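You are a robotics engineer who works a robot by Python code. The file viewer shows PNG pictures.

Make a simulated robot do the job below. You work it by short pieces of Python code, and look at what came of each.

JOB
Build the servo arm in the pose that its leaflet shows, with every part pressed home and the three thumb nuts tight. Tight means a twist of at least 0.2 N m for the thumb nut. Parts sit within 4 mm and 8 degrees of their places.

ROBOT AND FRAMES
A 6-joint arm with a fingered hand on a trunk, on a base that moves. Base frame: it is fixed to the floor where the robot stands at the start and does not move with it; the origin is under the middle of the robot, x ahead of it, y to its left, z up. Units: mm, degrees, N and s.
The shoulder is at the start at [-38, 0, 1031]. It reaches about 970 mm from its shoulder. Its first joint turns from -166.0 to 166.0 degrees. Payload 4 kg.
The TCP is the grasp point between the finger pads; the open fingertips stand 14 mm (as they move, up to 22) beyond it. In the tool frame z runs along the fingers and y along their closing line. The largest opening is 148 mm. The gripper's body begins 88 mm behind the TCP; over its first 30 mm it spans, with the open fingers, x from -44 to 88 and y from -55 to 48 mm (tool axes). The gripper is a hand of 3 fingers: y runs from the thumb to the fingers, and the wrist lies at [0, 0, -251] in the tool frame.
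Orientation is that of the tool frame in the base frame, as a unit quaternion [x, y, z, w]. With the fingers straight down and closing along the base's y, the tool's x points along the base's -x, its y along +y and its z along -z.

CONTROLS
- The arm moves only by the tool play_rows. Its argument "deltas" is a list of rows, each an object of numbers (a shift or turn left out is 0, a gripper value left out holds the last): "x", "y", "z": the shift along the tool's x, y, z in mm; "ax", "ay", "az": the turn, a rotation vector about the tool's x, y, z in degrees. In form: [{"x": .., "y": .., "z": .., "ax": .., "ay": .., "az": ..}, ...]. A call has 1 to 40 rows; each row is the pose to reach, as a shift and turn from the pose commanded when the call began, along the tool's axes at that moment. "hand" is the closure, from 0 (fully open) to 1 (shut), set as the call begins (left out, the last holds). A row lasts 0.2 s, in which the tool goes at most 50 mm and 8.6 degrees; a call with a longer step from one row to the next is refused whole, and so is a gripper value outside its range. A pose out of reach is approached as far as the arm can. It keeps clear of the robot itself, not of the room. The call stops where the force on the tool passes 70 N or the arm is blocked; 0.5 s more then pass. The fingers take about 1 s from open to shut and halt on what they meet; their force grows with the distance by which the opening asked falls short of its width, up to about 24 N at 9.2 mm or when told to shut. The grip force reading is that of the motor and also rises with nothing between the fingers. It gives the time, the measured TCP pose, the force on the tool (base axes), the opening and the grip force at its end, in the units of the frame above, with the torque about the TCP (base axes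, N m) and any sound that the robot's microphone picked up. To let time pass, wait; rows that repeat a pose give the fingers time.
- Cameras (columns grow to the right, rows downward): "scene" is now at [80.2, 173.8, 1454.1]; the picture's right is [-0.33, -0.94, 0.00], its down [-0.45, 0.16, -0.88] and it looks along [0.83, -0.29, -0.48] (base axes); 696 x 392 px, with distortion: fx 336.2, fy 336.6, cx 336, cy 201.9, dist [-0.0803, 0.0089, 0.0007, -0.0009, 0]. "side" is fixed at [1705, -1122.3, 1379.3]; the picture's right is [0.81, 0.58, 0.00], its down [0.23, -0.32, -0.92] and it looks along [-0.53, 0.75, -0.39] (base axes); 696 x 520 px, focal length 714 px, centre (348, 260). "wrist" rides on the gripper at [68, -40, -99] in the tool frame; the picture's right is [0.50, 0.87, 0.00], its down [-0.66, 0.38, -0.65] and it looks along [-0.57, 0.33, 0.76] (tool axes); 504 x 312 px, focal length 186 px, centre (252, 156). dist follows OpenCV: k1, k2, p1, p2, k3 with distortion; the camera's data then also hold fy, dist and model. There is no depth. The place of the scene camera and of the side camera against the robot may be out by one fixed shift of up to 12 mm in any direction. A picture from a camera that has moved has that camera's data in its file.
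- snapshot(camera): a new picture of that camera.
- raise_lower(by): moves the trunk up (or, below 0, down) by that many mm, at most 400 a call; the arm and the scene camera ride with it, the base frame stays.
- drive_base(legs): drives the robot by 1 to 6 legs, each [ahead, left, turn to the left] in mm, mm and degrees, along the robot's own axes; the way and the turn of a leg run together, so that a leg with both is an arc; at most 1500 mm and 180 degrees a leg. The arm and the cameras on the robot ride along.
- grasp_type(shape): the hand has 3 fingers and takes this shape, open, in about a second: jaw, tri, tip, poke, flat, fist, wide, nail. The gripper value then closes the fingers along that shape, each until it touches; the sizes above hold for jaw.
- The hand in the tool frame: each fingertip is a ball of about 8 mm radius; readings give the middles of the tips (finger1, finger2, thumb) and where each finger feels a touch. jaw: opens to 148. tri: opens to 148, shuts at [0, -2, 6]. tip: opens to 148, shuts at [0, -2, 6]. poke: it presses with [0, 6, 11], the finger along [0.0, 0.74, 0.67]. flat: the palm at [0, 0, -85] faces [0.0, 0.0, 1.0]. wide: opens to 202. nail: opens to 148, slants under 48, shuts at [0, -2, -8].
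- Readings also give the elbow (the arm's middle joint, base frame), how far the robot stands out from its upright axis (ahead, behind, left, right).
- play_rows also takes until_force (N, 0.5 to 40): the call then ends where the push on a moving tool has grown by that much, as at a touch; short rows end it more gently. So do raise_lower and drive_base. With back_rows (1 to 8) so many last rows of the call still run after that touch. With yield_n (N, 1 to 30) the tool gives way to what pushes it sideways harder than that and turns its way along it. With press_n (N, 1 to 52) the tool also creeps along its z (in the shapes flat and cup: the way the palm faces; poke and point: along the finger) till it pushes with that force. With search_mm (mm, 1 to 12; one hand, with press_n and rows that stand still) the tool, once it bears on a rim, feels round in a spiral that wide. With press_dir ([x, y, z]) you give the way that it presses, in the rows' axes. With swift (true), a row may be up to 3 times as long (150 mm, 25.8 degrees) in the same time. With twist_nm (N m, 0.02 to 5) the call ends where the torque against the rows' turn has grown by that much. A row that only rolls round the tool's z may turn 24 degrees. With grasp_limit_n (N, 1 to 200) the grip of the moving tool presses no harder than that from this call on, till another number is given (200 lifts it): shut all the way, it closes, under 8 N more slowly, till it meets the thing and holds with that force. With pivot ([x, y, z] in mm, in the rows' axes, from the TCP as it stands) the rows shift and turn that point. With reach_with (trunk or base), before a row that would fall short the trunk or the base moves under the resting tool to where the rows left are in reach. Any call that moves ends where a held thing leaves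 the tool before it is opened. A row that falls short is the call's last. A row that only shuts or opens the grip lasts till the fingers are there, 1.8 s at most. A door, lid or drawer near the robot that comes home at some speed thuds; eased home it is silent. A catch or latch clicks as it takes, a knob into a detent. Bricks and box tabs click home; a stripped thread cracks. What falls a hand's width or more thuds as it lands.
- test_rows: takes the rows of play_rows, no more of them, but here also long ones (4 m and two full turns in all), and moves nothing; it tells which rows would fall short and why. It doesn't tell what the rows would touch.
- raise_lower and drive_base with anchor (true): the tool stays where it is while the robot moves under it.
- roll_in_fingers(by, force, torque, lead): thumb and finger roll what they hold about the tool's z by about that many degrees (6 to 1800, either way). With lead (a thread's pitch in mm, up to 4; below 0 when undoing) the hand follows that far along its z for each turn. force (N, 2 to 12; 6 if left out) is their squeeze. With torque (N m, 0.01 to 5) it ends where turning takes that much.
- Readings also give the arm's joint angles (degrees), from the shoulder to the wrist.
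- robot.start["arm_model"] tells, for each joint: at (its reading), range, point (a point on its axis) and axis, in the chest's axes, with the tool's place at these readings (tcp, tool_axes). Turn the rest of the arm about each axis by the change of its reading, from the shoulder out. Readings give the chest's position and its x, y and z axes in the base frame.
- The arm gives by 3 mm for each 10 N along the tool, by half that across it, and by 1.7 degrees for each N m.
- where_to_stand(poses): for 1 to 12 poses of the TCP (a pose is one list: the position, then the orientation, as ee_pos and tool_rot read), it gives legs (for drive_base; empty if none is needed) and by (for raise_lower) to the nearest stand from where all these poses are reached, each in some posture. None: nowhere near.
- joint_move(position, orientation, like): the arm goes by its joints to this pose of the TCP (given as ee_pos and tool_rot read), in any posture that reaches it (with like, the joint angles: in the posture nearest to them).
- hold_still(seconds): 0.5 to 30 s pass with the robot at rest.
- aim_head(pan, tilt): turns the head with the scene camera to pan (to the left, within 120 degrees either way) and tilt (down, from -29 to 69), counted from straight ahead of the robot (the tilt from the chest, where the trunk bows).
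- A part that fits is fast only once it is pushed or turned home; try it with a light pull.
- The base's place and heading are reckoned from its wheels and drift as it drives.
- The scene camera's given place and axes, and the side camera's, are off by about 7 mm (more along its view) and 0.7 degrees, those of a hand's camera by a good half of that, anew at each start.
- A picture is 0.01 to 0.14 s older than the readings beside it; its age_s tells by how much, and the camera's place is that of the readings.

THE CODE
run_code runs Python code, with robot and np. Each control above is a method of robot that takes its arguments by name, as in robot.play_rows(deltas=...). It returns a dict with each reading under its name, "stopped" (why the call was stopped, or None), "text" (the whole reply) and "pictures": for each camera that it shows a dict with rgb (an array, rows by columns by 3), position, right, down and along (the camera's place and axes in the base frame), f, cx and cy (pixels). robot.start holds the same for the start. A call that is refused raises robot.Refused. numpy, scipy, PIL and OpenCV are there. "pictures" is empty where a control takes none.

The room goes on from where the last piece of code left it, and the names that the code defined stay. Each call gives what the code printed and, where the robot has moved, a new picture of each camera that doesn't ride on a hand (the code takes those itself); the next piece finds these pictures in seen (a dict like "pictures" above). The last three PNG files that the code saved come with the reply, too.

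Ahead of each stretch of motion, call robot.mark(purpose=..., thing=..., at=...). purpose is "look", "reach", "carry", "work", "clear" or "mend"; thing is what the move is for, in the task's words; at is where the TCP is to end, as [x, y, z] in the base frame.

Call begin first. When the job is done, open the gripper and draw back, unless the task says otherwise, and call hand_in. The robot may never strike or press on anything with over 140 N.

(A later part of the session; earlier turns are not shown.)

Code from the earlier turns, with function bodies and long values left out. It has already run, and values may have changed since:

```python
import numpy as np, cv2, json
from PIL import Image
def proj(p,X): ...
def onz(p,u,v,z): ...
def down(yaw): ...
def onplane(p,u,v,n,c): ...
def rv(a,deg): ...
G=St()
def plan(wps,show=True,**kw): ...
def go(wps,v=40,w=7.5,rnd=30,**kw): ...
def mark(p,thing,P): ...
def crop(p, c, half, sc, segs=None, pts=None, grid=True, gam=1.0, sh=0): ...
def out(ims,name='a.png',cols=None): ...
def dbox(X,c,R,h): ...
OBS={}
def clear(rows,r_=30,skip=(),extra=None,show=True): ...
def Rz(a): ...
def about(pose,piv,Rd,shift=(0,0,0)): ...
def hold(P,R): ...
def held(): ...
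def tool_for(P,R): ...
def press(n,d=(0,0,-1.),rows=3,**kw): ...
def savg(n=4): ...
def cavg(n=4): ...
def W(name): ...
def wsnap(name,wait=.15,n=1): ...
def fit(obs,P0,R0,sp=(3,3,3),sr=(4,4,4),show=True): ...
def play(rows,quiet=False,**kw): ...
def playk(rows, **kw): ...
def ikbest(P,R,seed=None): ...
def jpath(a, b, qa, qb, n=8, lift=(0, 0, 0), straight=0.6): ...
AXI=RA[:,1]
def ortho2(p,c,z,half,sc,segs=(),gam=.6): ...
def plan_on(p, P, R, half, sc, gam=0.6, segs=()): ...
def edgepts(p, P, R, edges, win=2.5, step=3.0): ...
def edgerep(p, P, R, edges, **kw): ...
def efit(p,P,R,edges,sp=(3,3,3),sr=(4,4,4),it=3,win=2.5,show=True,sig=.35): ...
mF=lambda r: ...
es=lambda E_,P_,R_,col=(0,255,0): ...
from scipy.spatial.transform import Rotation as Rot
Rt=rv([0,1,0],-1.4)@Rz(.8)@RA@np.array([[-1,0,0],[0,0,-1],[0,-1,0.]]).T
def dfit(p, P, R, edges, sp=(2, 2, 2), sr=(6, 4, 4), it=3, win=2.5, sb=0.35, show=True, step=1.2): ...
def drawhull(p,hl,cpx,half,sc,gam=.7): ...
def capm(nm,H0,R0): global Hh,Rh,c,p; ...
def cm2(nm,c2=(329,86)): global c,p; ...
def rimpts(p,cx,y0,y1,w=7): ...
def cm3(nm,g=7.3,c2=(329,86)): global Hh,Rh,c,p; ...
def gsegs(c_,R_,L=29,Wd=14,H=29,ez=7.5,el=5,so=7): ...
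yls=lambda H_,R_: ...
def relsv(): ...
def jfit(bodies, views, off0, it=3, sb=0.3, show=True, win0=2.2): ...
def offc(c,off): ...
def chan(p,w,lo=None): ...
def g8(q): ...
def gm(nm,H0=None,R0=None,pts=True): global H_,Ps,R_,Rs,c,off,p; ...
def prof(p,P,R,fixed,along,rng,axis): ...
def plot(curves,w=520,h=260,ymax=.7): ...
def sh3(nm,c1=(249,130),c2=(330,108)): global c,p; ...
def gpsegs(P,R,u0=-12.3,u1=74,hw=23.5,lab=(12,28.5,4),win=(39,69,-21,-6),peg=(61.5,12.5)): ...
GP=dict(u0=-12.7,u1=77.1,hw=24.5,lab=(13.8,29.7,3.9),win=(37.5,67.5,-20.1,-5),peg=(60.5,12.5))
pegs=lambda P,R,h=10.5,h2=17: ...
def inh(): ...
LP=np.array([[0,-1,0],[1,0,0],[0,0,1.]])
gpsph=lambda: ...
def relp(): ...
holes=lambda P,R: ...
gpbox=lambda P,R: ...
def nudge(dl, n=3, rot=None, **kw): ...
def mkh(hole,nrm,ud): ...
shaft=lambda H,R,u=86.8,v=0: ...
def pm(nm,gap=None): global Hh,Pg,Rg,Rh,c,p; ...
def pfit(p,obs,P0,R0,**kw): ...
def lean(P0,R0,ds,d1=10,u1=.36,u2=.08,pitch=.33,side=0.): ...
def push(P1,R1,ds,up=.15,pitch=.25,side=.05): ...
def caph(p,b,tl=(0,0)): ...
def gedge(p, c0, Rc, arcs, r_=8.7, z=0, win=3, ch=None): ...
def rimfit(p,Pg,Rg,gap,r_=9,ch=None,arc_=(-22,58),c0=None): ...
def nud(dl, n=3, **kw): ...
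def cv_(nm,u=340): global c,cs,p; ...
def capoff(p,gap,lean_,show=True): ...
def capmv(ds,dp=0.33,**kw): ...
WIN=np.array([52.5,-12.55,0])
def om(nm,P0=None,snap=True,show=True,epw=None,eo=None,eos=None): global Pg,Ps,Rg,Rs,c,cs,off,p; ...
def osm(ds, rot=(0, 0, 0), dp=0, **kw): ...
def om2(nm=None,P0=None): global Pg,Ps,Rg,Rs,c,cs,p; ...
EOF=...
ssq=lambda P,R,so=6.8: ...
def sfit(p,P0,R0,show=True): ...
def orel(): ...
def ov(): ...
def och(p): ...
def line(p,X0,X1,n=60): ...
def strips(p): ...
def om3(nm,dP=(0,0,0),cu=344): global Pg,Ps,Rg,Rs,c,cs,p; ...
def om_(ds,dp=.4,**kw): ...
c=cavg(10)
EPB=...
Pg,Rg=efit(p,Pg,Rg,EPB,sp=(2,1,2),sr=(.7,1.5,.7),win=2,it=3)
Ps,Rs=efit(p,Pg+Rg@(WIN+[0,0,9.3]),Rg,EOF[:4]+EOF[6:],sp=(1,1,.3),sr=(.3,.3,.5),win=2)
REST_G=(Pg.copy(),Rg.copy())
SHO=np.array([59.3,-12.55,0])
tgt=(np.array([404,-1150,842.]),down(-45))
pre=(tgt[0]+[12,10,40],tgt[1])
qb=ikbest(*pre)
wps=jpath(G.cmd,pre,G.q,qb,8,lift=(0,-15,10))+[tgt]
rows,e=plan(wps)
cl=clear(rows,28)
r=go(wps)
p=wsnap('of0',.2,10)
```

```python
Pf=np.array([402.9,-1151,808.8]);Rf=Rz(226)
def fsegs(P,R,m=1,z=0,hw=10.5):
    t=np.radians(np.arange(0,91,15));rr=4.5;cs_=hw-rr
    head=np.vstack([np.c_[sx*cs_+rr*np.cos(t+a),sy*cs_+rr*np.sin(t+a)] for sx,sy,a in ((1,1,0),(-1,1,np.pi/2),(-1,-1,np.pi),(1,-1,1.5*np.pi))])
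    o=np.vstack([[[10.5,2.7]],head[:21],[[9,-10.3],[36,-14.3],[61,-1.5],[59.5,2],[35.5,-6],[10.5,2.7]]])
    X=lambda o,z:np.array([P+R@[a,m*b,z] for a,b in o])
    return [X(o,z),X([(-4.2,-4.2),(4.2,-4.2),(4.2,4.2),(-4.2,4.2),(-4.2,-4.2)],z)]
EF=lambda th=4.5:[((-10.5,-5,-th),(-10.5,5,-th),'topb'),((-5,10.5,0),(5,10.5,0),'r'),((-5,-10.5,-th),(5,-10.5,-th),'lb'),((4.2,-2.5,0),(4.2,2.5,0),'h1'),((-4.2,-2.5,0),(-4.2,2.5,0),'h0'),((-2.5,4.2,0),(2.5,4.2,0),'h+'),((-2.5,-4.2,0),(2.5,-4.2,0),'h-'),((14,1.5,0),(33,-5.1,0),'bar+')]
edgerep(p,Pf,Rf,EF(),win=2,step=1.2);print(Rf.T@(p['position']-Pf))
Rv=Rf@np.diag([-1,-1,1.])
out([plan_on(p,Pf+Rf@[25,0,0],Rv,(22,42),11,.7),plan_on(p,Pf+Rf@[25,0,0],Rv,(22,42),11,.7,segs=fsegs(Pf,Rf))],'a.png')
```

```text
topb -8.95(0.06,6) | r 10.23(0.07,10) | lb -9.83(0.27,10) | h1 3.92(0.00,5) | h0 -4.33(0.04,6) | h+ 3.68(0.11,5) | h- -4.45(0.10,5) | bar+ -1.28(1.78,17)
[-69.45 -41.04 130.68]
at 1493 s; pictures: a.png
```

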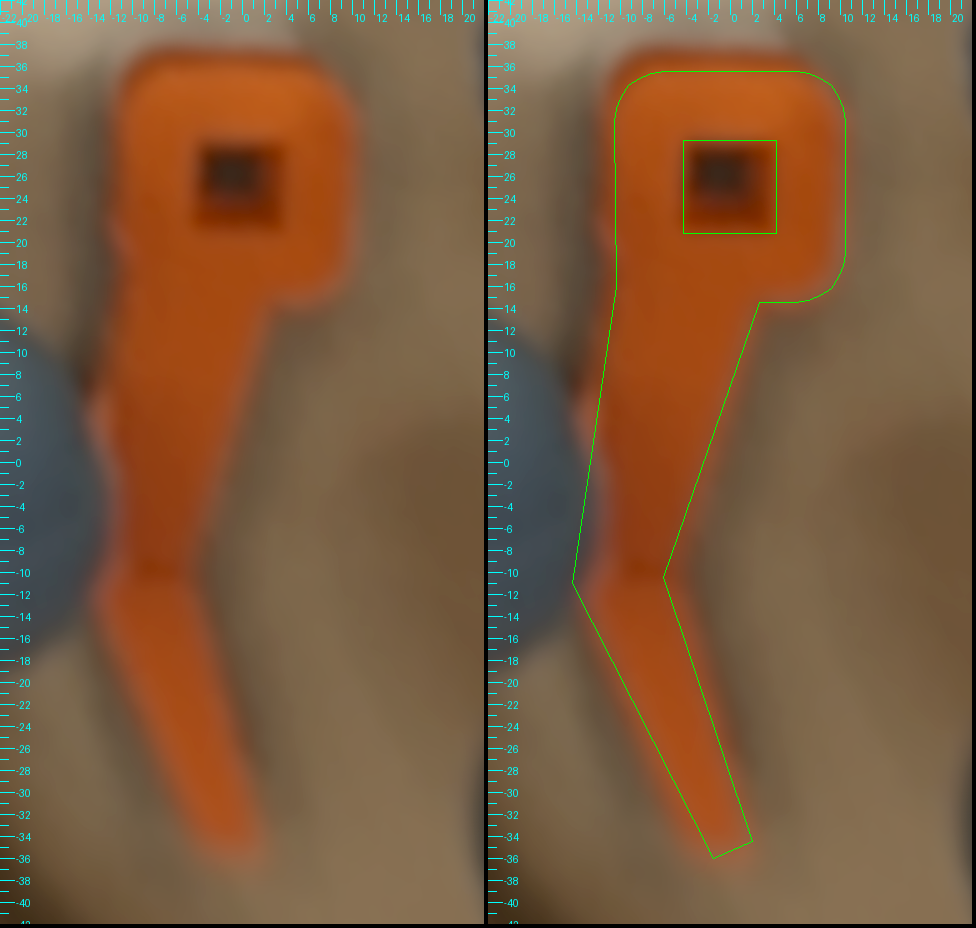

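```python
Pf=Pf+Rf@[-.2,-.35,0];T_=Pf+Rf@[0,1.1,0];Rn=down(-44)
mark('reach','orange finger',np.r_[T_[:2],804.5])
r=play([(np.r_[T_[:2],z],Rn) for z in (830,821,814,810)],hand=1-34/148)
p=wsnap('of1',.1,6)
EH=[((4.1,-2.5,0),(4.1,2.5,0),'h1'),((-4.1,-2.5,0),(-4.1,2.5,0),'h0'),((-2.5,4.1,0),(2.5,4.1,0),'h+'),((-2.5,-4.1,0),(2.5,-4.1,0),'h-'),((-5,10.4,0),(5,10.4,0),'r')]
Pf,Rf=efit(p,Pf,Rf,EH,sp=(2,2,.7),sr=(.2,.2,1),win=3,it=4);print('TCP in part',(Rf.T@(G.P-Pf)).round(2))
out([crop(p,(245,150),(45,45),10,gam=.7,segs=fsegs(Pf,Rf))],'a.png')
```

```text
t=1493.8 P=[  404.1 -1151.5   809.2] err=[ 0.5 -0.1 -0.8] [ 0.3  0.2 -0.2] F=[ 0.3 -1.1 -0.2] Tq=[-0.04  0.04 -0.02] open=33.1 gf=0.1 q=[ 24.  45. 113.   6.  18.  14.]
efit P [  403.32 -1149.68   808.46] d [ 0.54  0.94 -0.34  0.02 -0.02 -0.77] +- [0.16 0.54 0.68 0.2  0.2  1.09] rms 0.23 17
TCP in part [0.72 1.81 0.74]
crop origin 200 105 sc 10
at 1494 s; pictures: scene, side, a.png
```

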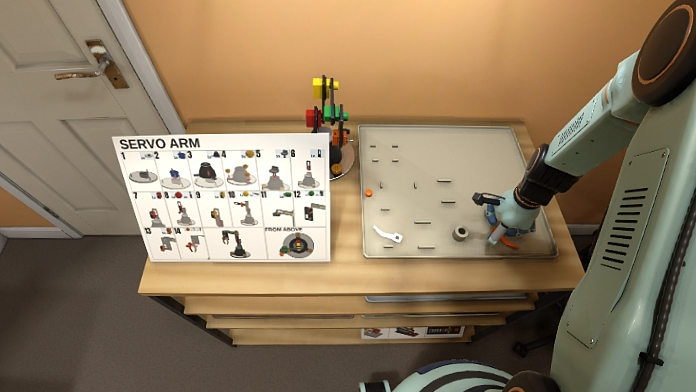

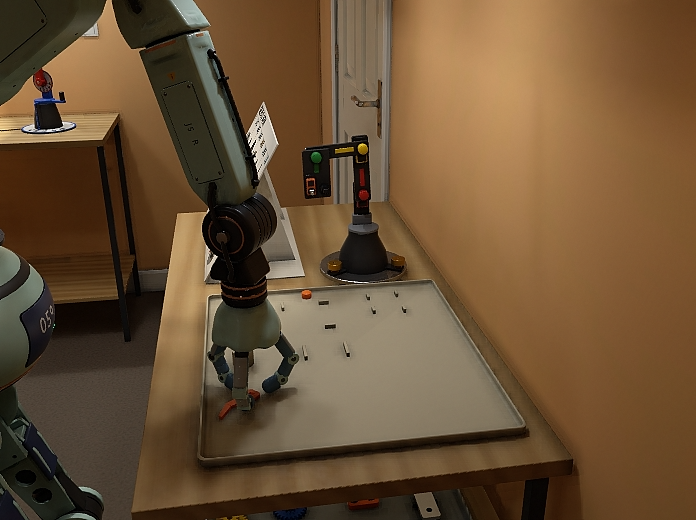

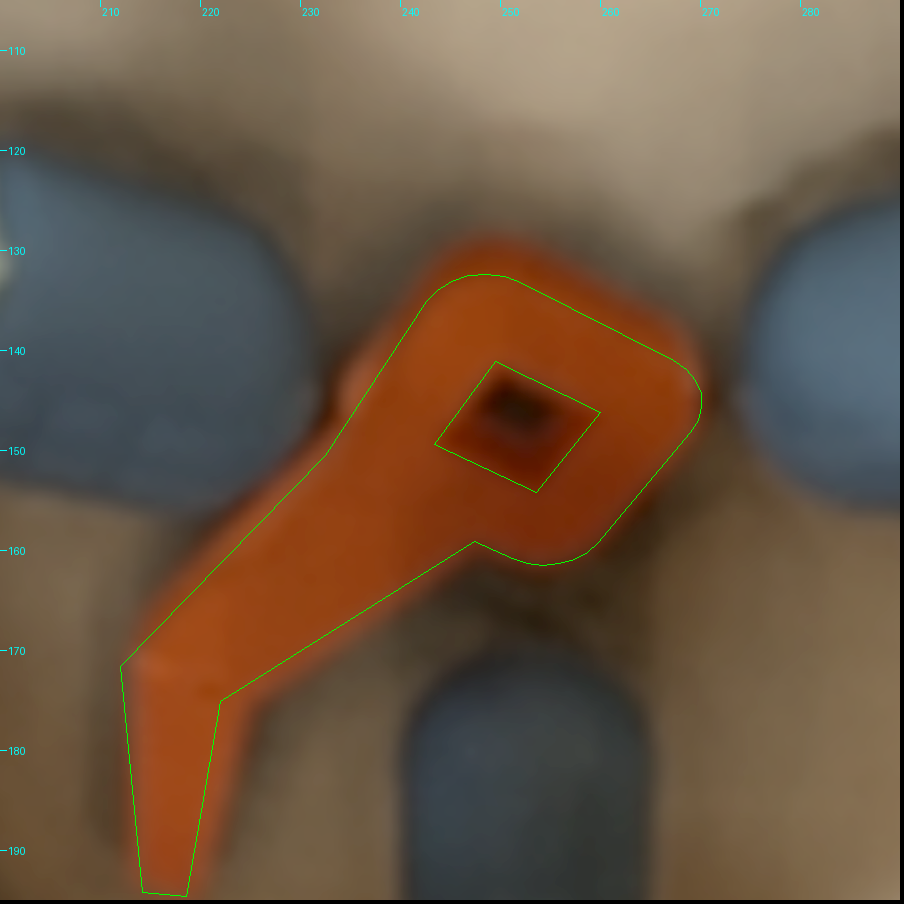

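```python
T_=G.cmd[0]+Rf@[-.5,-.6,0]
r=play([(np.r_[T_[:2],z],Rn) for z in (807.5,805.5,803.5,801.5)],until_force=2.4);print(r.get('touch'))
r=press(3,rows=2);print(r.get('touch'))
r=press(3,rows=3,hand=1,grasp_limit_n=6);print(r['fingertips'],r.get('touch'))
if G.r['grip_force']<4.5: r=playk([G.cmd]*2);print(r['fingertips'],r.get('touch'))
mark('carry','orange finger',REST_G[0]+REST_G[1]@(SHO+[0,0,13]))
P0=G.P.copy();r=play([(P0+[0,0,d],Rn) for d in (3,9,16)]);print(r['fingertips'],r.get('touch'))
p=wsnap('of2',.05,8)
Pf=G.P+G.R@[0,-1.2,-3.5];Rf=G.R@np.diag([-1,1,-1.])
out([crop(p,(240,162),(42,42),11,gam=.7,segs=fsegs(Pf,Rf))],'a.png')
```

```text
t=1494.8 P=[  404.5 -1150.9   803.2] err=[ 0.8 -0.3  1.7] [-0.2 -0.  -0. ] F=[0.4 0.6 1.9] Tq=[-0.02  0.01 -0.01] open=33.6 gf=0.0 q=[ 24.  46. 113.   6.  17.  14.] | touch: [[18.5, 8.8, 0.1], [-19.8, 9.0, 0.8], -]
[[18.5, 8.8, 0.1], [-19.8, 9.0, 0.8], None]
t=1495.5 P=[  404.5 -1151.    803. ] err=[0. 0. 0.] [0. 0. 0.] F=[ 0.2 -0.5  3.5] Tq=[-0.03 -0.01 -0.03] open=33.6 gf=0.0 q=[ 24.  46. 113.   6.  17.  14.] | mean force: [0.19, 0.17, 2.94] | touch: [[17.5, 8.3, -0.3], [-19.4, 7.6, 0.3], -]
[[17.5, 8.3, -0.3], [-19.4, 7.6, 0.3], None]
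t=1496.6 P=[  404.2 -1150.2   804.1] err=[0. 0. 0.] [0. 0. 0.] F=[0.4 0.1 2.2] Tq=[-0.01  0.    0.01] open=23.2 gf=6.4 q=[ 24.  46. 113.   6.  17.  14.] | mean force: [0.14, -0.09, 2.79] | touch: [[12.0, 9.1, -5.8], [-10.5, 8.4, -6.2], [0.6, -11.7, -5.5]]
[[16.8, 9.3, -8.8], [-17.2, 9.3, -9.8], [-0.3, -17.4, -9.1]] [[12.0, 9.1, -5.8], [-10.5, 8.4, -6.2], [0.6, -11.7, -5.5]]
t=1497.7 P=[  405.1 -1150.6   819.6] err=[ 0.8 -0.4 -0.5] [-0.2 -0.  -0. ] F=[ 0.1  0.4 -0.2] Tq=[-0.01  0.01 -0.02] open=22.4 gf=6.2 q=[ 24.  44. 114.   6.  18.  14.] | touch: [[11.5, 8.8, -4.2], [-10.1, 7.7, -5.2], [-0.3, -11.8, -7.8]]
[[16.8, 9.3, -8.8], [-17.2, 9.3, -9.8], [-0.3, -17.4, -9.1]] [[11.5, 8.8, -4.2], [-10.1, 7.7, -5.2], [-0.3, -11.8, -7.8]]
crop origin 198 120 sc 11
at 1498 s; pictures: scene, side, a.png
```

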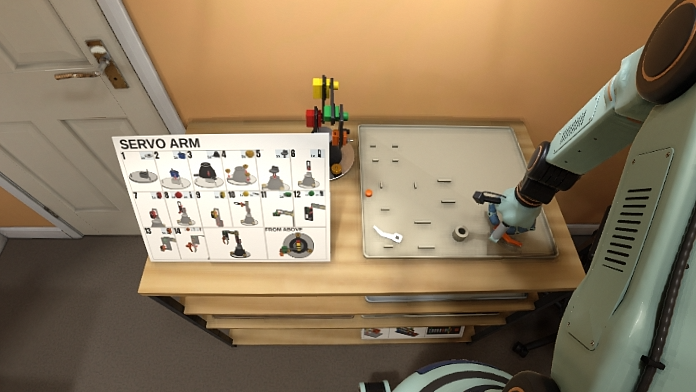

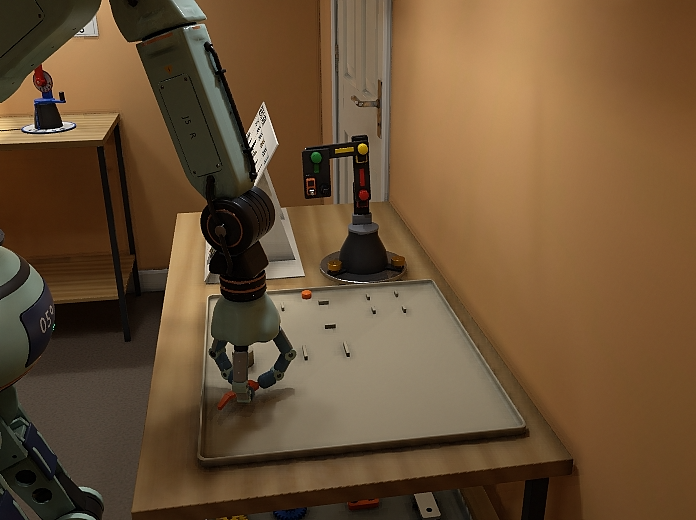

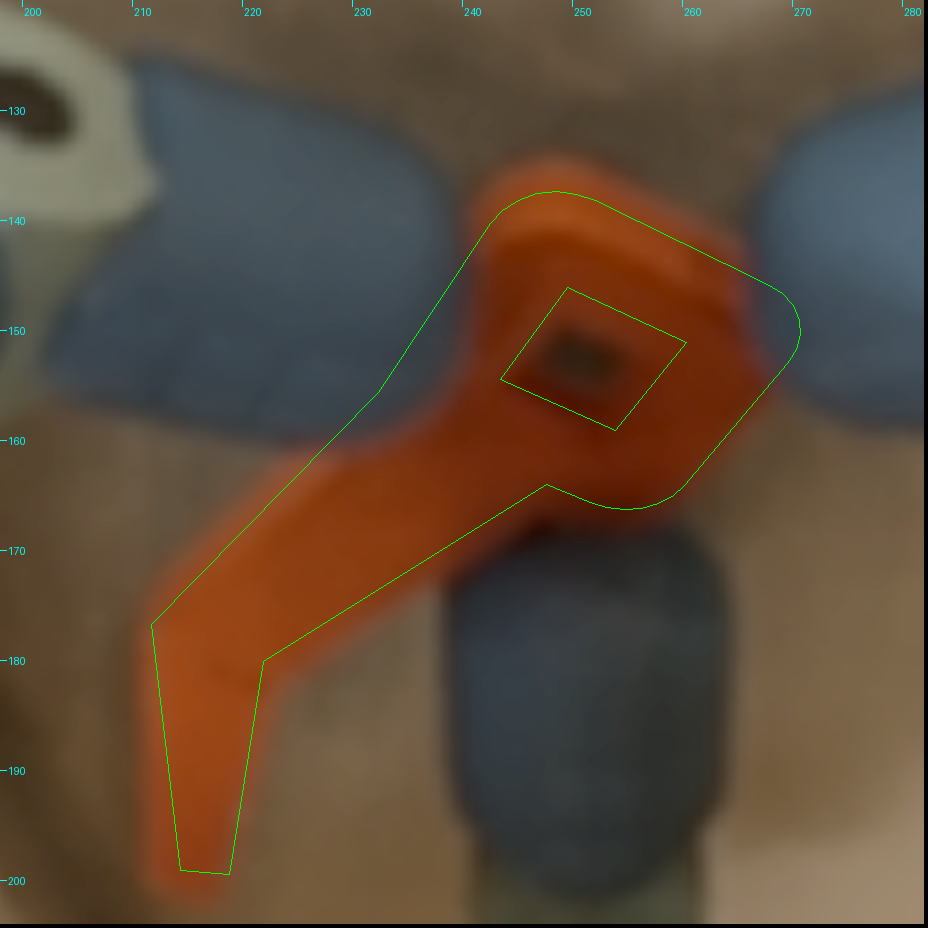

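```python
G.hP=np.array([-.3,-1.4,-3.5]);G.hR=np.diag([-1,1,-1.])
Pg,Rg=REST_G[0]+[0,1.8,-.3],rv([1,0,0],-1.2)@REST_G[1];SHO=np.array([59.2,-12.0,0])
tgt=tool_for(Pg+Rg@(SHO+[0,0,41]),Rg);pre=(tgt[0]+Rg[:,2]*32,tgt[1]);print(tgt[0].round(1))
up=(G.P+[3,0,35],G.cmd[1]);qa=ikbest(*up);qb=ikbest(*pre)
wps=[up]+jpath(up,pre,qa,qb,8,lift=(0,-15,20))+[tgt]
fsph=lambda m=1:np.array([list(G.hP+G.hR@[a,m*b,-2.5])+[6] for a,b in ((0,0),(12,-4),(24,-7),(36,-9),(48,-5),(59,0))])
rows,e=plan(wps,v=38);cl=clear(rows,18,extra=fsph())
assert min(v[0] for v in cl.values())>5
r=go(wps,v=38);print(r['fingertips'],r.get('touch'))
p=wsnap('of3',.2,10);c=cavg(8);Pf,Rf=held()
out([crop(p,(248,150),(45,55),8,gam=.6,segs=fsegs(Pf,Rf)+ssq(Pg+Rg@(SHO+[-6.8,0,9.3]),Rg)),crop(c,(354,144),(18,22),18,gam=.8)],'a.png')
```

```text
[ 546.2 -809.   984.6]
n 18 maxerr 0.05 qmin [  9.  39.  84.   5.  21. -65.] qmax [ 24.  64. 114.  83.  97.  15.] end [  9.  64.  85.  83.  96. -65.] maxstep [2. 2. 4. 5. 9. 6.]
n 18 maxerr 0.05 qmin [  9.  39.  84.   5.  21. -65.] qmax [ 24.  64. 114.  83.  97.  15.] end [  9.  64.  85.  83.  96. -65.] maxstep [2. 2. 4. 5. 9. 6.]
{'table': (32.5, 0, 39), 'stand': (37.2, 5, 44), 'peg': (24.2, 17, 39), 'gsv': (36.7, 17, 6), 'gpl': (34.4, 17, 40), 'gcap': (38.0, 17, 6), 'osv2': (22.3, 17, 39), 'opin': (7.8, 17, 39)}
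t=1501.8 P=[ 547.3 -810.   985. ] err=[ 1.1 -1.   0.4] [0.1 0.  0.1] F=[-0.6 -0.5 -0.7] Tq=[0.   0.   0.04] open=21.4 gf=5.9 q=[  9.  64.  84.  83.  96. -65.] | touch: [[10.4, 8.7, -3.1], [-11.1, 8.3, -3.1], [-0.1, -11.5, -5.5]]
[[15.9, 9.2, -7.9], [-16.6, 8.7, -8.4], [-0.3, -17.4, -9.1]] [[10.4, 8.7, -3.1], [-11.1, 8.3, -3.1], [-0.1, -11.5, -5.5]]
crop origin 203 95 sc 8
crop origin 336 122 sc 18
at 1502 s; pictures: scene, side, a.png
```

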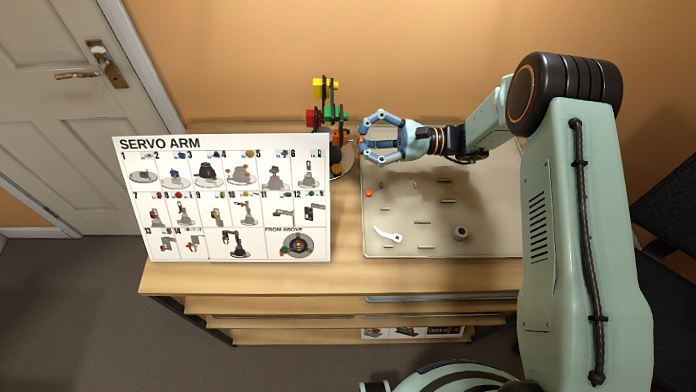

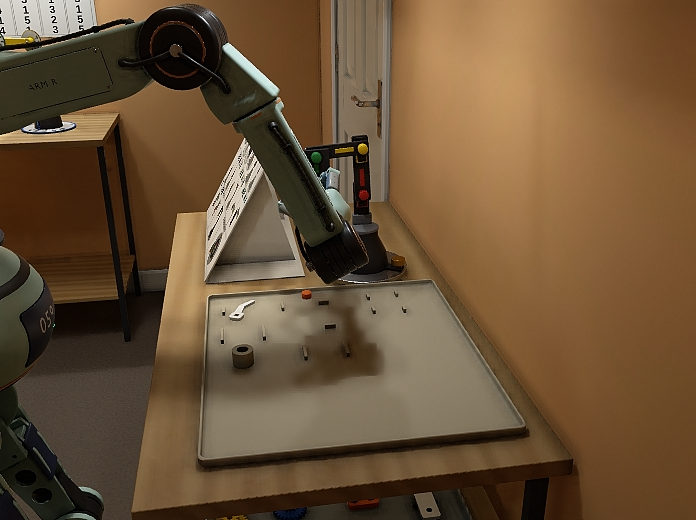

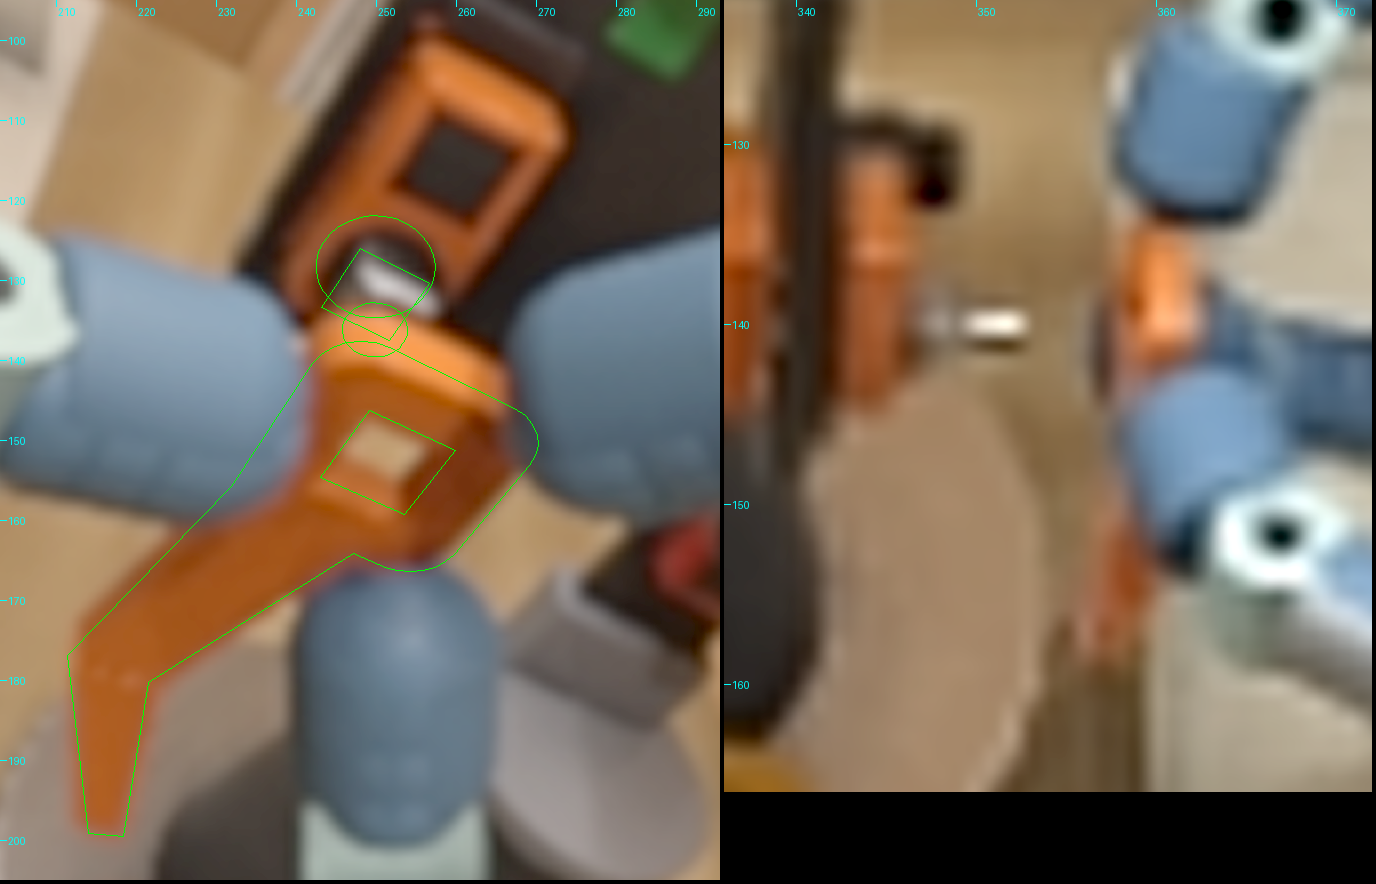

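```python
def calib(p,P,R,edges,win=2.5):
    E=edgepts(p,P,R,edges,win=win,step=1.0);o=[]
    for k,(m0,m1,tag) in enumerate(edges):
        m0=np.array(m0,float);m1=np.array(m1,float);d=(m1-m0)/np.linalg.norm(m1-m0);n=np.array([-d[1],d[0],0])
        X=np.array([R.T@(onplane(p,u[0],u[1],R[:,2],R[:,2]@P+m0[2])-P) for kk,u,g in E if kk==k])
        if len(X)<3: print('lost',tag);continue
        t=(X-m0)@d;e=(X-m0)@n;L=np.linalg.norm(m1-m0)
        a,b=np.polyfit(t,e,1) if L>11 else (0,np.median(e))
        o.append((tuple((m0+n*b).round(2)),tuple((m1+n*(a*L+b)).round(2)),tag));print(tag,o[-1][:2],np.std(e-a*t-b).round(2))
    return o
TH=6.0
EFO=[((-10.3,-5,-TH),(-10.3,4,-TH),'topb'),((-3,10.3,0),(5,10.3,0),'r'),((-4.1,-2.7,0),(-4.1,2,0),'h0'),((-2.7,-4.1,0),(-.5,-4.1,0),'h-'),((4.1,-1,-TH),(4.1,2.7,-TH),'h1b'),((1,4.1,-TH),(2.9,4.1,-TH),'h+b'),((17,1.2,0),(33,-3.7,0),'bar+'),((27,-10.3,-TH),(36,-10.8,-TH),'bar-b'),((38,-3.7,0),(56,2,0),'seg+'),((40,-9.5,-TH),(57,-1.5,-TH),'seg-b')]
p1=W('of1');P1_=np.array([403.32,-1149.68,808.46]);R1_=Rz(225.6)
P1_=onz(p1,*proj(p1,P1_)[0],809.2);P1_,R1_=efit(p1,P1_,R1_,EH,sp=(2,2,.1),sr=(.1,.1,.5),win=2)
EFO=calib(p1,P1_,R1_,EFO)
Pf,Rf=held();Pf,Rf=efit(p,Pf,Rf,EFO,sp=(1,1,1.5),sr=(6,5,3),win=2.5,it=4);Pf,Rf=dfit(p,Pf,Rf,EFO,sp=(.7,.7,1),sr=(5,4,2),win=1.8);hold(Pf,Rf)
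print('in hand',G.hP.round(2),np.degrees(G.hR[:2,2]).round(1),np.degrees(G.hR[1,0]).round(1))
ESV=[((-12.8,-3.5,.3),(-12.8,3.5,.3),'lab0'),((-2.25,-3.5,.3),(-2.25,3.5,.3),'lab1'),((-11,5.3,.3),(-4,5.3,.3),'lab+'),((-11,-5.5,.3),(-4,-5.5,.3),'lab-'),((-12,7.2,0),(3,7.2,0),'s+'),((-14.4,-5,-7),(-14.4,5,-7),'earin')]
Ps,Rs=efit(p,Pg+Rg@(SHO+[-6.8+1.5,0,9.3]),Rg,ESV,sp=(2,1,2),sr=(.3,.7,.3),win=3,it=4)
print('finger vs shaft',(Rs.T@(Pf-Ps)-[6.8,0,8]).round(2),np.degrees(Rot.from_matrix(Rs.T@Rf).as_rotvec()).round(1))
out([crop(p,(245,155),(40,52),9,gam=.6,segs=es(EFO,Pf,Rf)+es(ESV,Ps,Rs)+ssq(Ps,Rs)),crop(offc(c,[.2,-5.6]),(354,144),(14,20),20,gam=.8,segs=fsegs(Pf,Rf)[:1]+[(fsegs(Pf,Rf,z=-TH)[0],(0,160,255))]+ssq(Ps,Rs))],'a.png')
```

```text
efit P [  403.46 -1149.07   809.19] d [-0.    0.05 -0.01  0.01 -0.   -0.17] +- [0.13 0.15 0.1  0.1  0.1  0.52] rms 0.26 17
lost topb
r ((np.float64(-3.0), np.float64(10.3), np.float64(0.0)), (np.float64(5.0), np.float64(10.3), np.float64(0.0))) 0.06
h0 ((np.float64(-3.94), np.float64(-2.7), np.float64(0.0)), (np.float64(-3.94), np.float64(2.0), np.float64(0.0))) 0.06
h- ((np.float64(-2.7), np.float64(-3.88), np.float64(0.0)), (np.float64(-0.5), np.float64(-3.88), np.float64(0.0))) 0.06
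h1b ((np.float64(4.32), np.float64(-1.0), np.float64(-6.0)), (np.float64(4.32), np.float64(2.7), np.float64(-6.0))) 0.07
lost h+b
bar+ ((np.float64(16.99), np.float64(1.16), np.float64(0.0)), (np.float64(33.01), np.float64(-3.65), np.float64(0.0))) 0.06
bar-b ((np.float64(26.92), np.float64(-11.79), np.float64(-6.0)), (np.float64(35.92), np.float64(-12.29), np.float64(-6.0))) 0.11
seg+ ((np.float64(37.88), np.float64(-3.33), np.float64(0.0)), (np.float64(56.01), np.float64(1.97), np.float64(0.0))) 0.06
lost seg-b
efit P [ 545.62 -814.22  984.21] d [-0.26 -0.78 -0.33  1.45  0.06  1.19] +- [0.43 0.89 0.58 0.75 0.34 1.66] rms 0.39 25
dfit d [-0.13  0.12  0.15 -3.04 -0.05 -0.68] +- [0.48 0.35 0.63 2.13 1.16 0.51] rms 0.33 {'bar+': (-0.15, 15), 'bar-b': (0.38, 8), 'h-': (0.46, 3), 'h0': (-0.08, 6), 'h1b': (0.14, 5), 'r': (-0.16, 8), 'seg+': (-0.51, 12)}
in hand [-0.46 -1.54 -4.45] [-1.5  4.2] -0.8
efit P [ 546.45 -781.49  990.81] d [ 1.44 -0.55  0.42 -0.09 -0.33  0.01] +- [0.39 0.99 0.35 0.32 0.64 0.3 ] rms 0.3 23
finger vs shaft [-1.27 -0.48 25.06] [-4.2  1.7 -1.1]
crop origin 205 103 sc 9
crop origin 340 124 sc 20
at 1502 s; pictures: a.png
```

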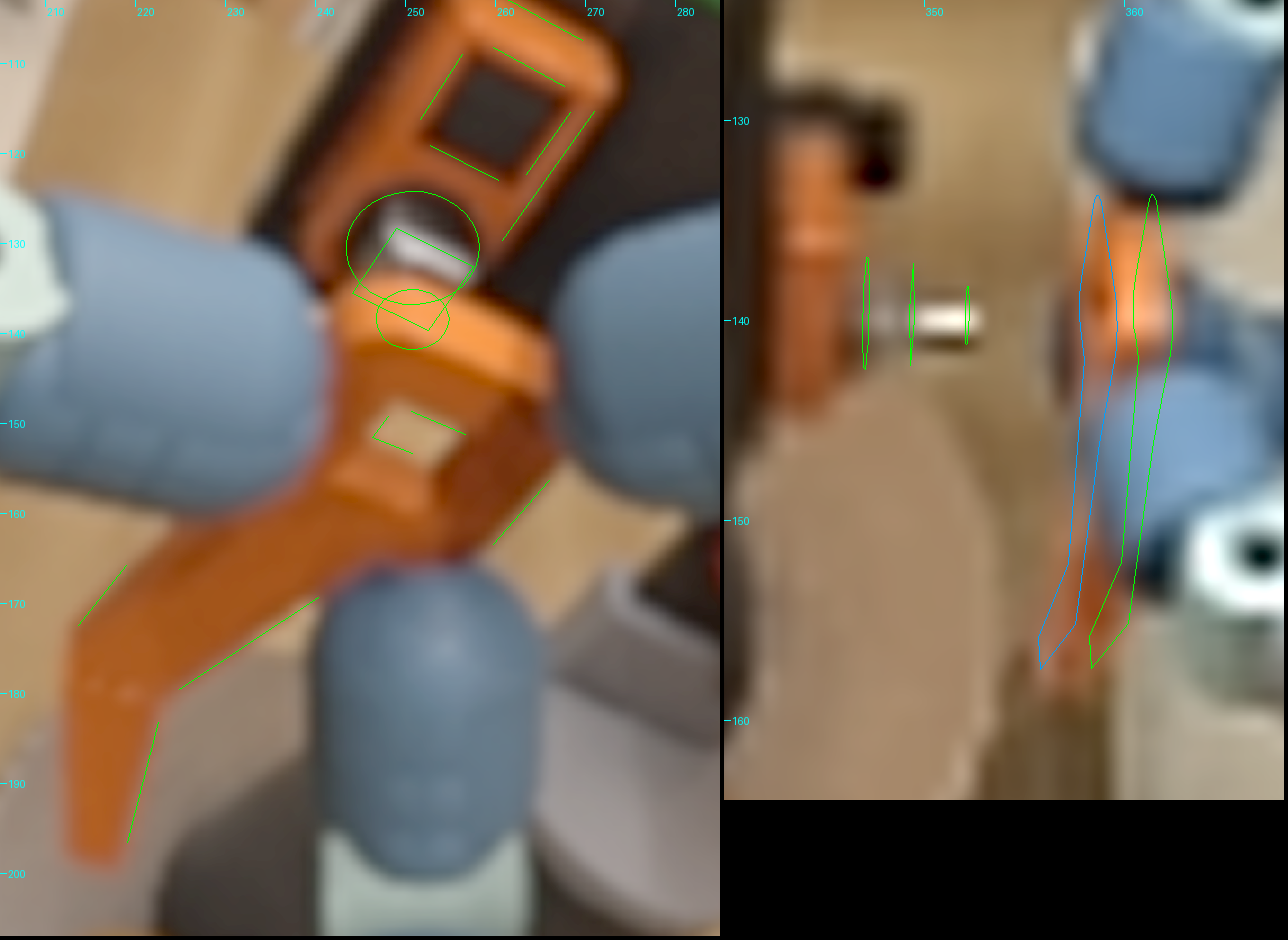

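```python
import inspect
p=wsnap('of9',n=4);c=cavg(4)
sg=fsegs(Pf,Rf)+es(ESV,Ps,Rs,(255,255,0))+ssq(Ps,Rs)
Image.fromarray(cv2.resize(p['rgb'],None,fx=2.5,fy=2.5,interpolation=cv2.INTER_CUBIC)).save('b.png')
out([crop(p,Pf+Rf@[15,0,-10],(70,60),6,None),crop(p,Pf+Rf@[15,0,-10],(70,60),6,sg)],'a.png')
c2=offc(c,[0.2,-5.6])
out([crop(c,Pf,(50,45),8,None),crop(c2,Pf,(50,45),8,sg+fsegs(Pf,Rf,z=-6))],'c.png')
```

```text
crop origin 170 98 sc 6
crop origin 170 98 sc 6
crop origin 311 100 sc 8
crop origin 311 95 sc 8
at 1502 s; pictures: b.png, a.png, c.png
```

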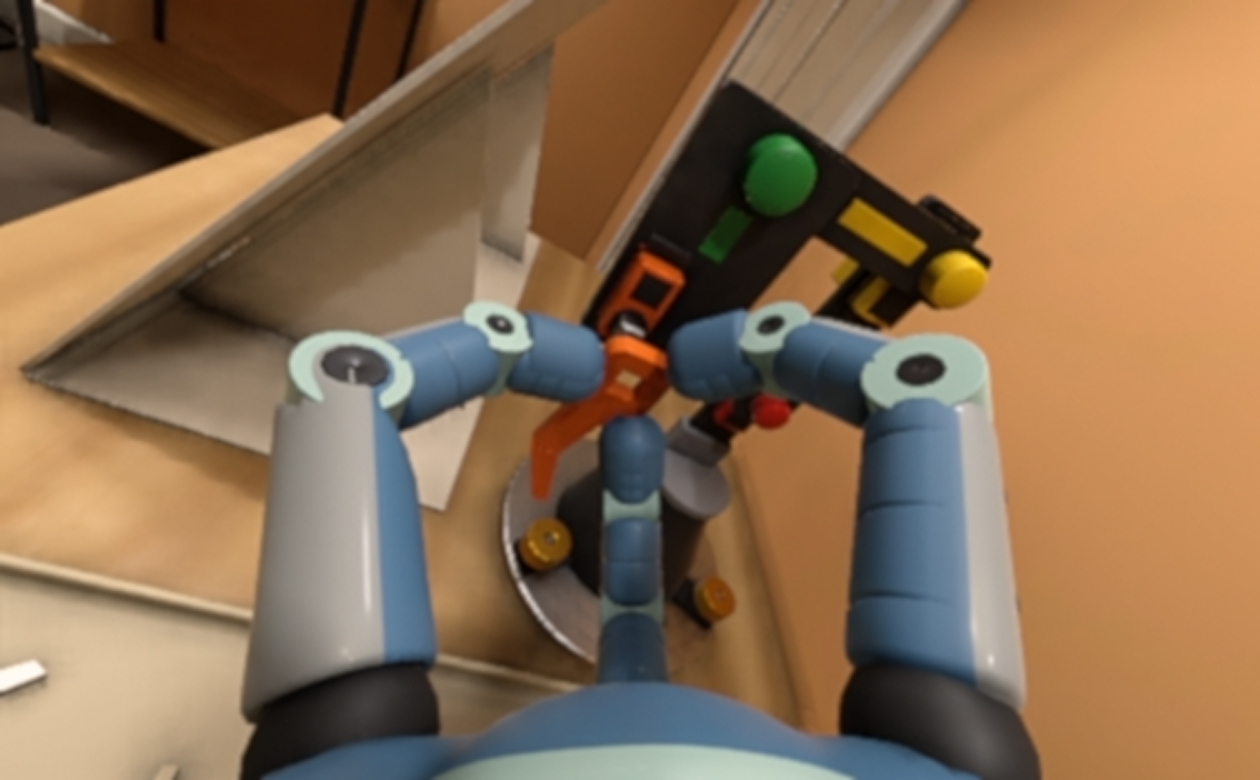

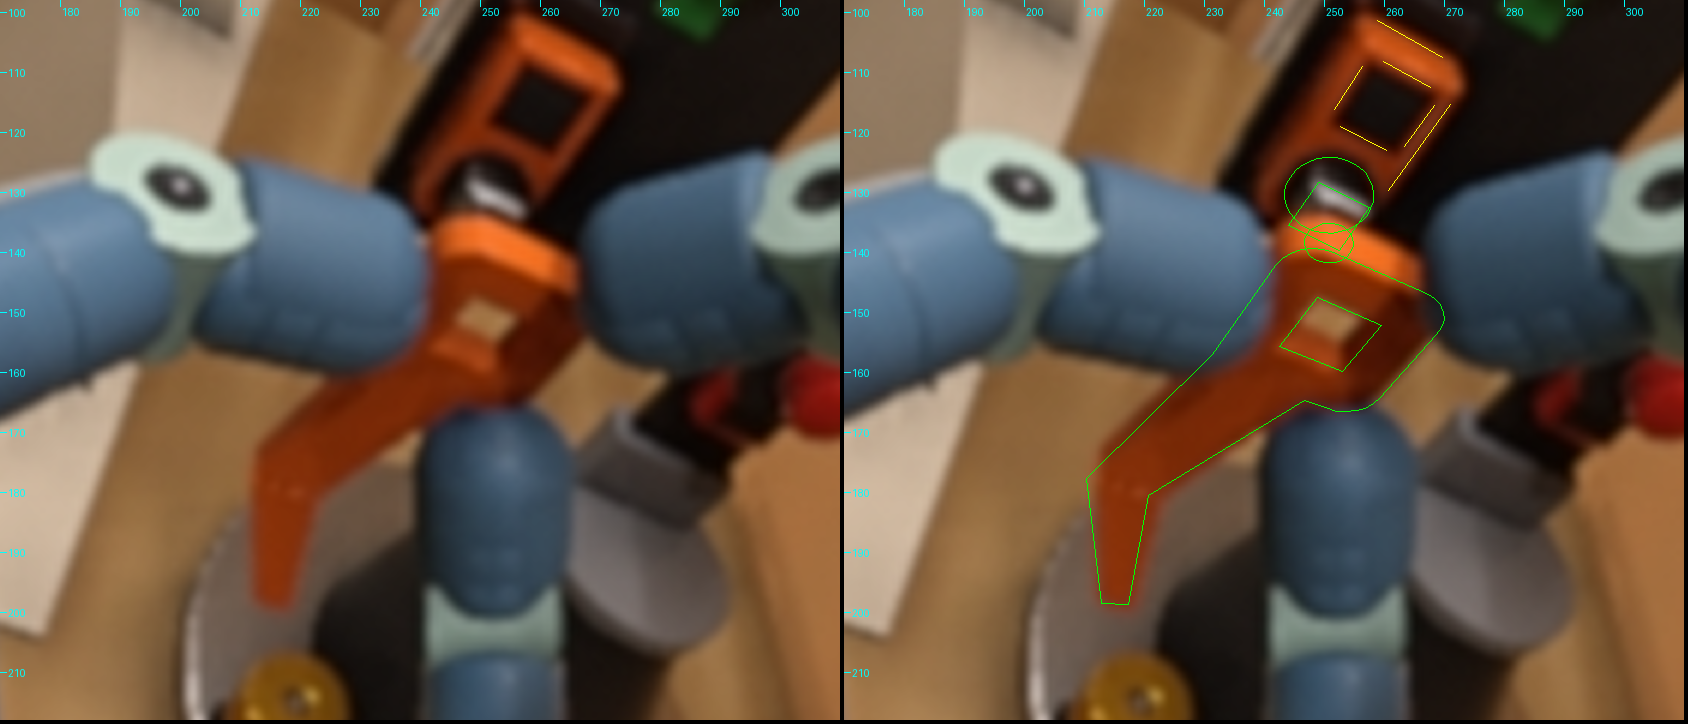

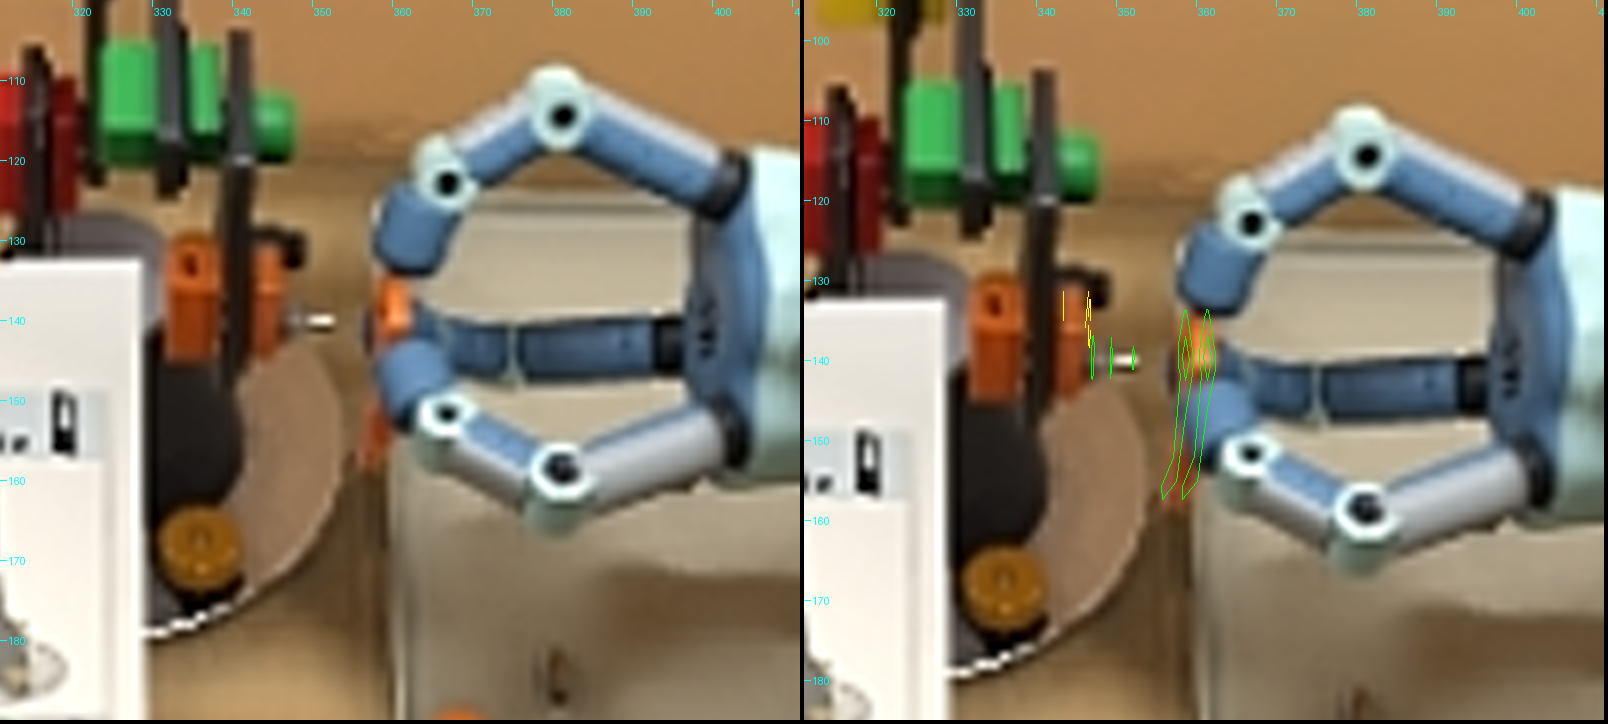

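```python
hold(Pf,Rf)
def fmv(ds,rot=(0,0,0),dp=0,**kw):
    # ds: shifts in plate axes (down,right,front); rot (plate axes) about the middle of the held part's hole
    P0,R0=G.cmd;Ph,Rh=held();piv=Ph-Rh[:,2]*3+(P0-G.P);n=len(ds);Q=REST_G[1]
    return playk([about((P0,R0),piv,rv([1,0,0],dp*d[2])@Rot.from_rotvec(np.radians(Q@np.array(rot,float))*min(1,(i+1)/max(1,n-1))).as_matrix(),Q@np.array(d,float)) for i,d in enumerate(ds)],**kw)
mark('carry','orange finger',G.P+AXI*30)
r=fmv([(1.2*t,.5*t,-9*t) for t in (.25,.5,.75,1,1,1)],rot=(5,-2.5,1))
print(mF(r))
p=wsnap('of10',n=4);c=cavg(4)
Pf1,Rf1=held()
Ps1,Rs1=efit(p,Ps,Rs,ESV,sp=(2,2,1),sr=(1,1,1))
Pf1,Rf1=efit(p,Pf1,Rf1,EFO,sp=(.5,.5,.5),sr=(1,1,1))
def frep(Pf,Rf,Ps,Rs):
    print('part vs seat',(Rs.T@(Pf-(Ps+Rs@[6.8,0,8]))).round(2),'rot',np.degrees(Rot.from_matrix(Rs.T@Rf).as_rotvec()).round(1),'in hand',(G.R.T@(Pf-G.P)).round(2))
frep(Pf1,Rf1,Ps1,Rs1)
sg=fsegs(Pf1,Rf1)+es(ESV,Ps1,Rs1,(255,255,0))+ssq(Ps1,Rs1)
out([crop(p,Pf1+Rf1@[15,0,-10],(60,60),7,None),crop(p,Pf1+Rf1@[15,0,-10],(60,60),7,sg)],'a.png')
c2=offc(c,[0.2,-5.6])
out([crop(c2,Pf1,(35,30),11,None),crop(c2,Pf1,(35,30),11,sg+fsegs(Pf1,Rf1,z=-6))],'c.png')
```

```text
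t=1503.4 P=[ 546.4 -800.6  983.3] err=[-1.2 -0.  -0.7] [ 0.2 -0.1 -0.2] F=[0.1 0.1 0.7] Tq=[ 0.01 -0.01  0.  ] open=21.4 gf=6.2 q=[  9.  61.  91.  87.  92. -69.] | touch: [[10.4, 9.9, -2.7], [-11.1, 7.5, -3.5], [0.0, -12.2, -5.3]]
[0. 0. 0.]
efit P [ 544.42 -782.02  990.56] d [-2.02 -0.53 -0.25 -2.34  0.22  0.53] +- [0.58 1.16 0.47 1.66 0.77 1.03] rms 0.27 26
efit P [ 544.24 -805.02  982.84] d [-0.15 -0.13  0.07 -0.29  0.05 -0.46] +- [0.27 0.36 0.29 0.57 0.31 0.98] rms 0.36 25
part vs seat [ 1.2  -0.38 14.9 ] rot [2.1 1.3 0. ] in hand [-0.39 -1.68 -4.59]
crop origin 180 98 sc 7
crop origin 180 98 sc 7
crop origin 322 111 sc 11
crop origin 322 111 sc 11
at 1503 s; pictures: scene, side, a.png, c.png
```

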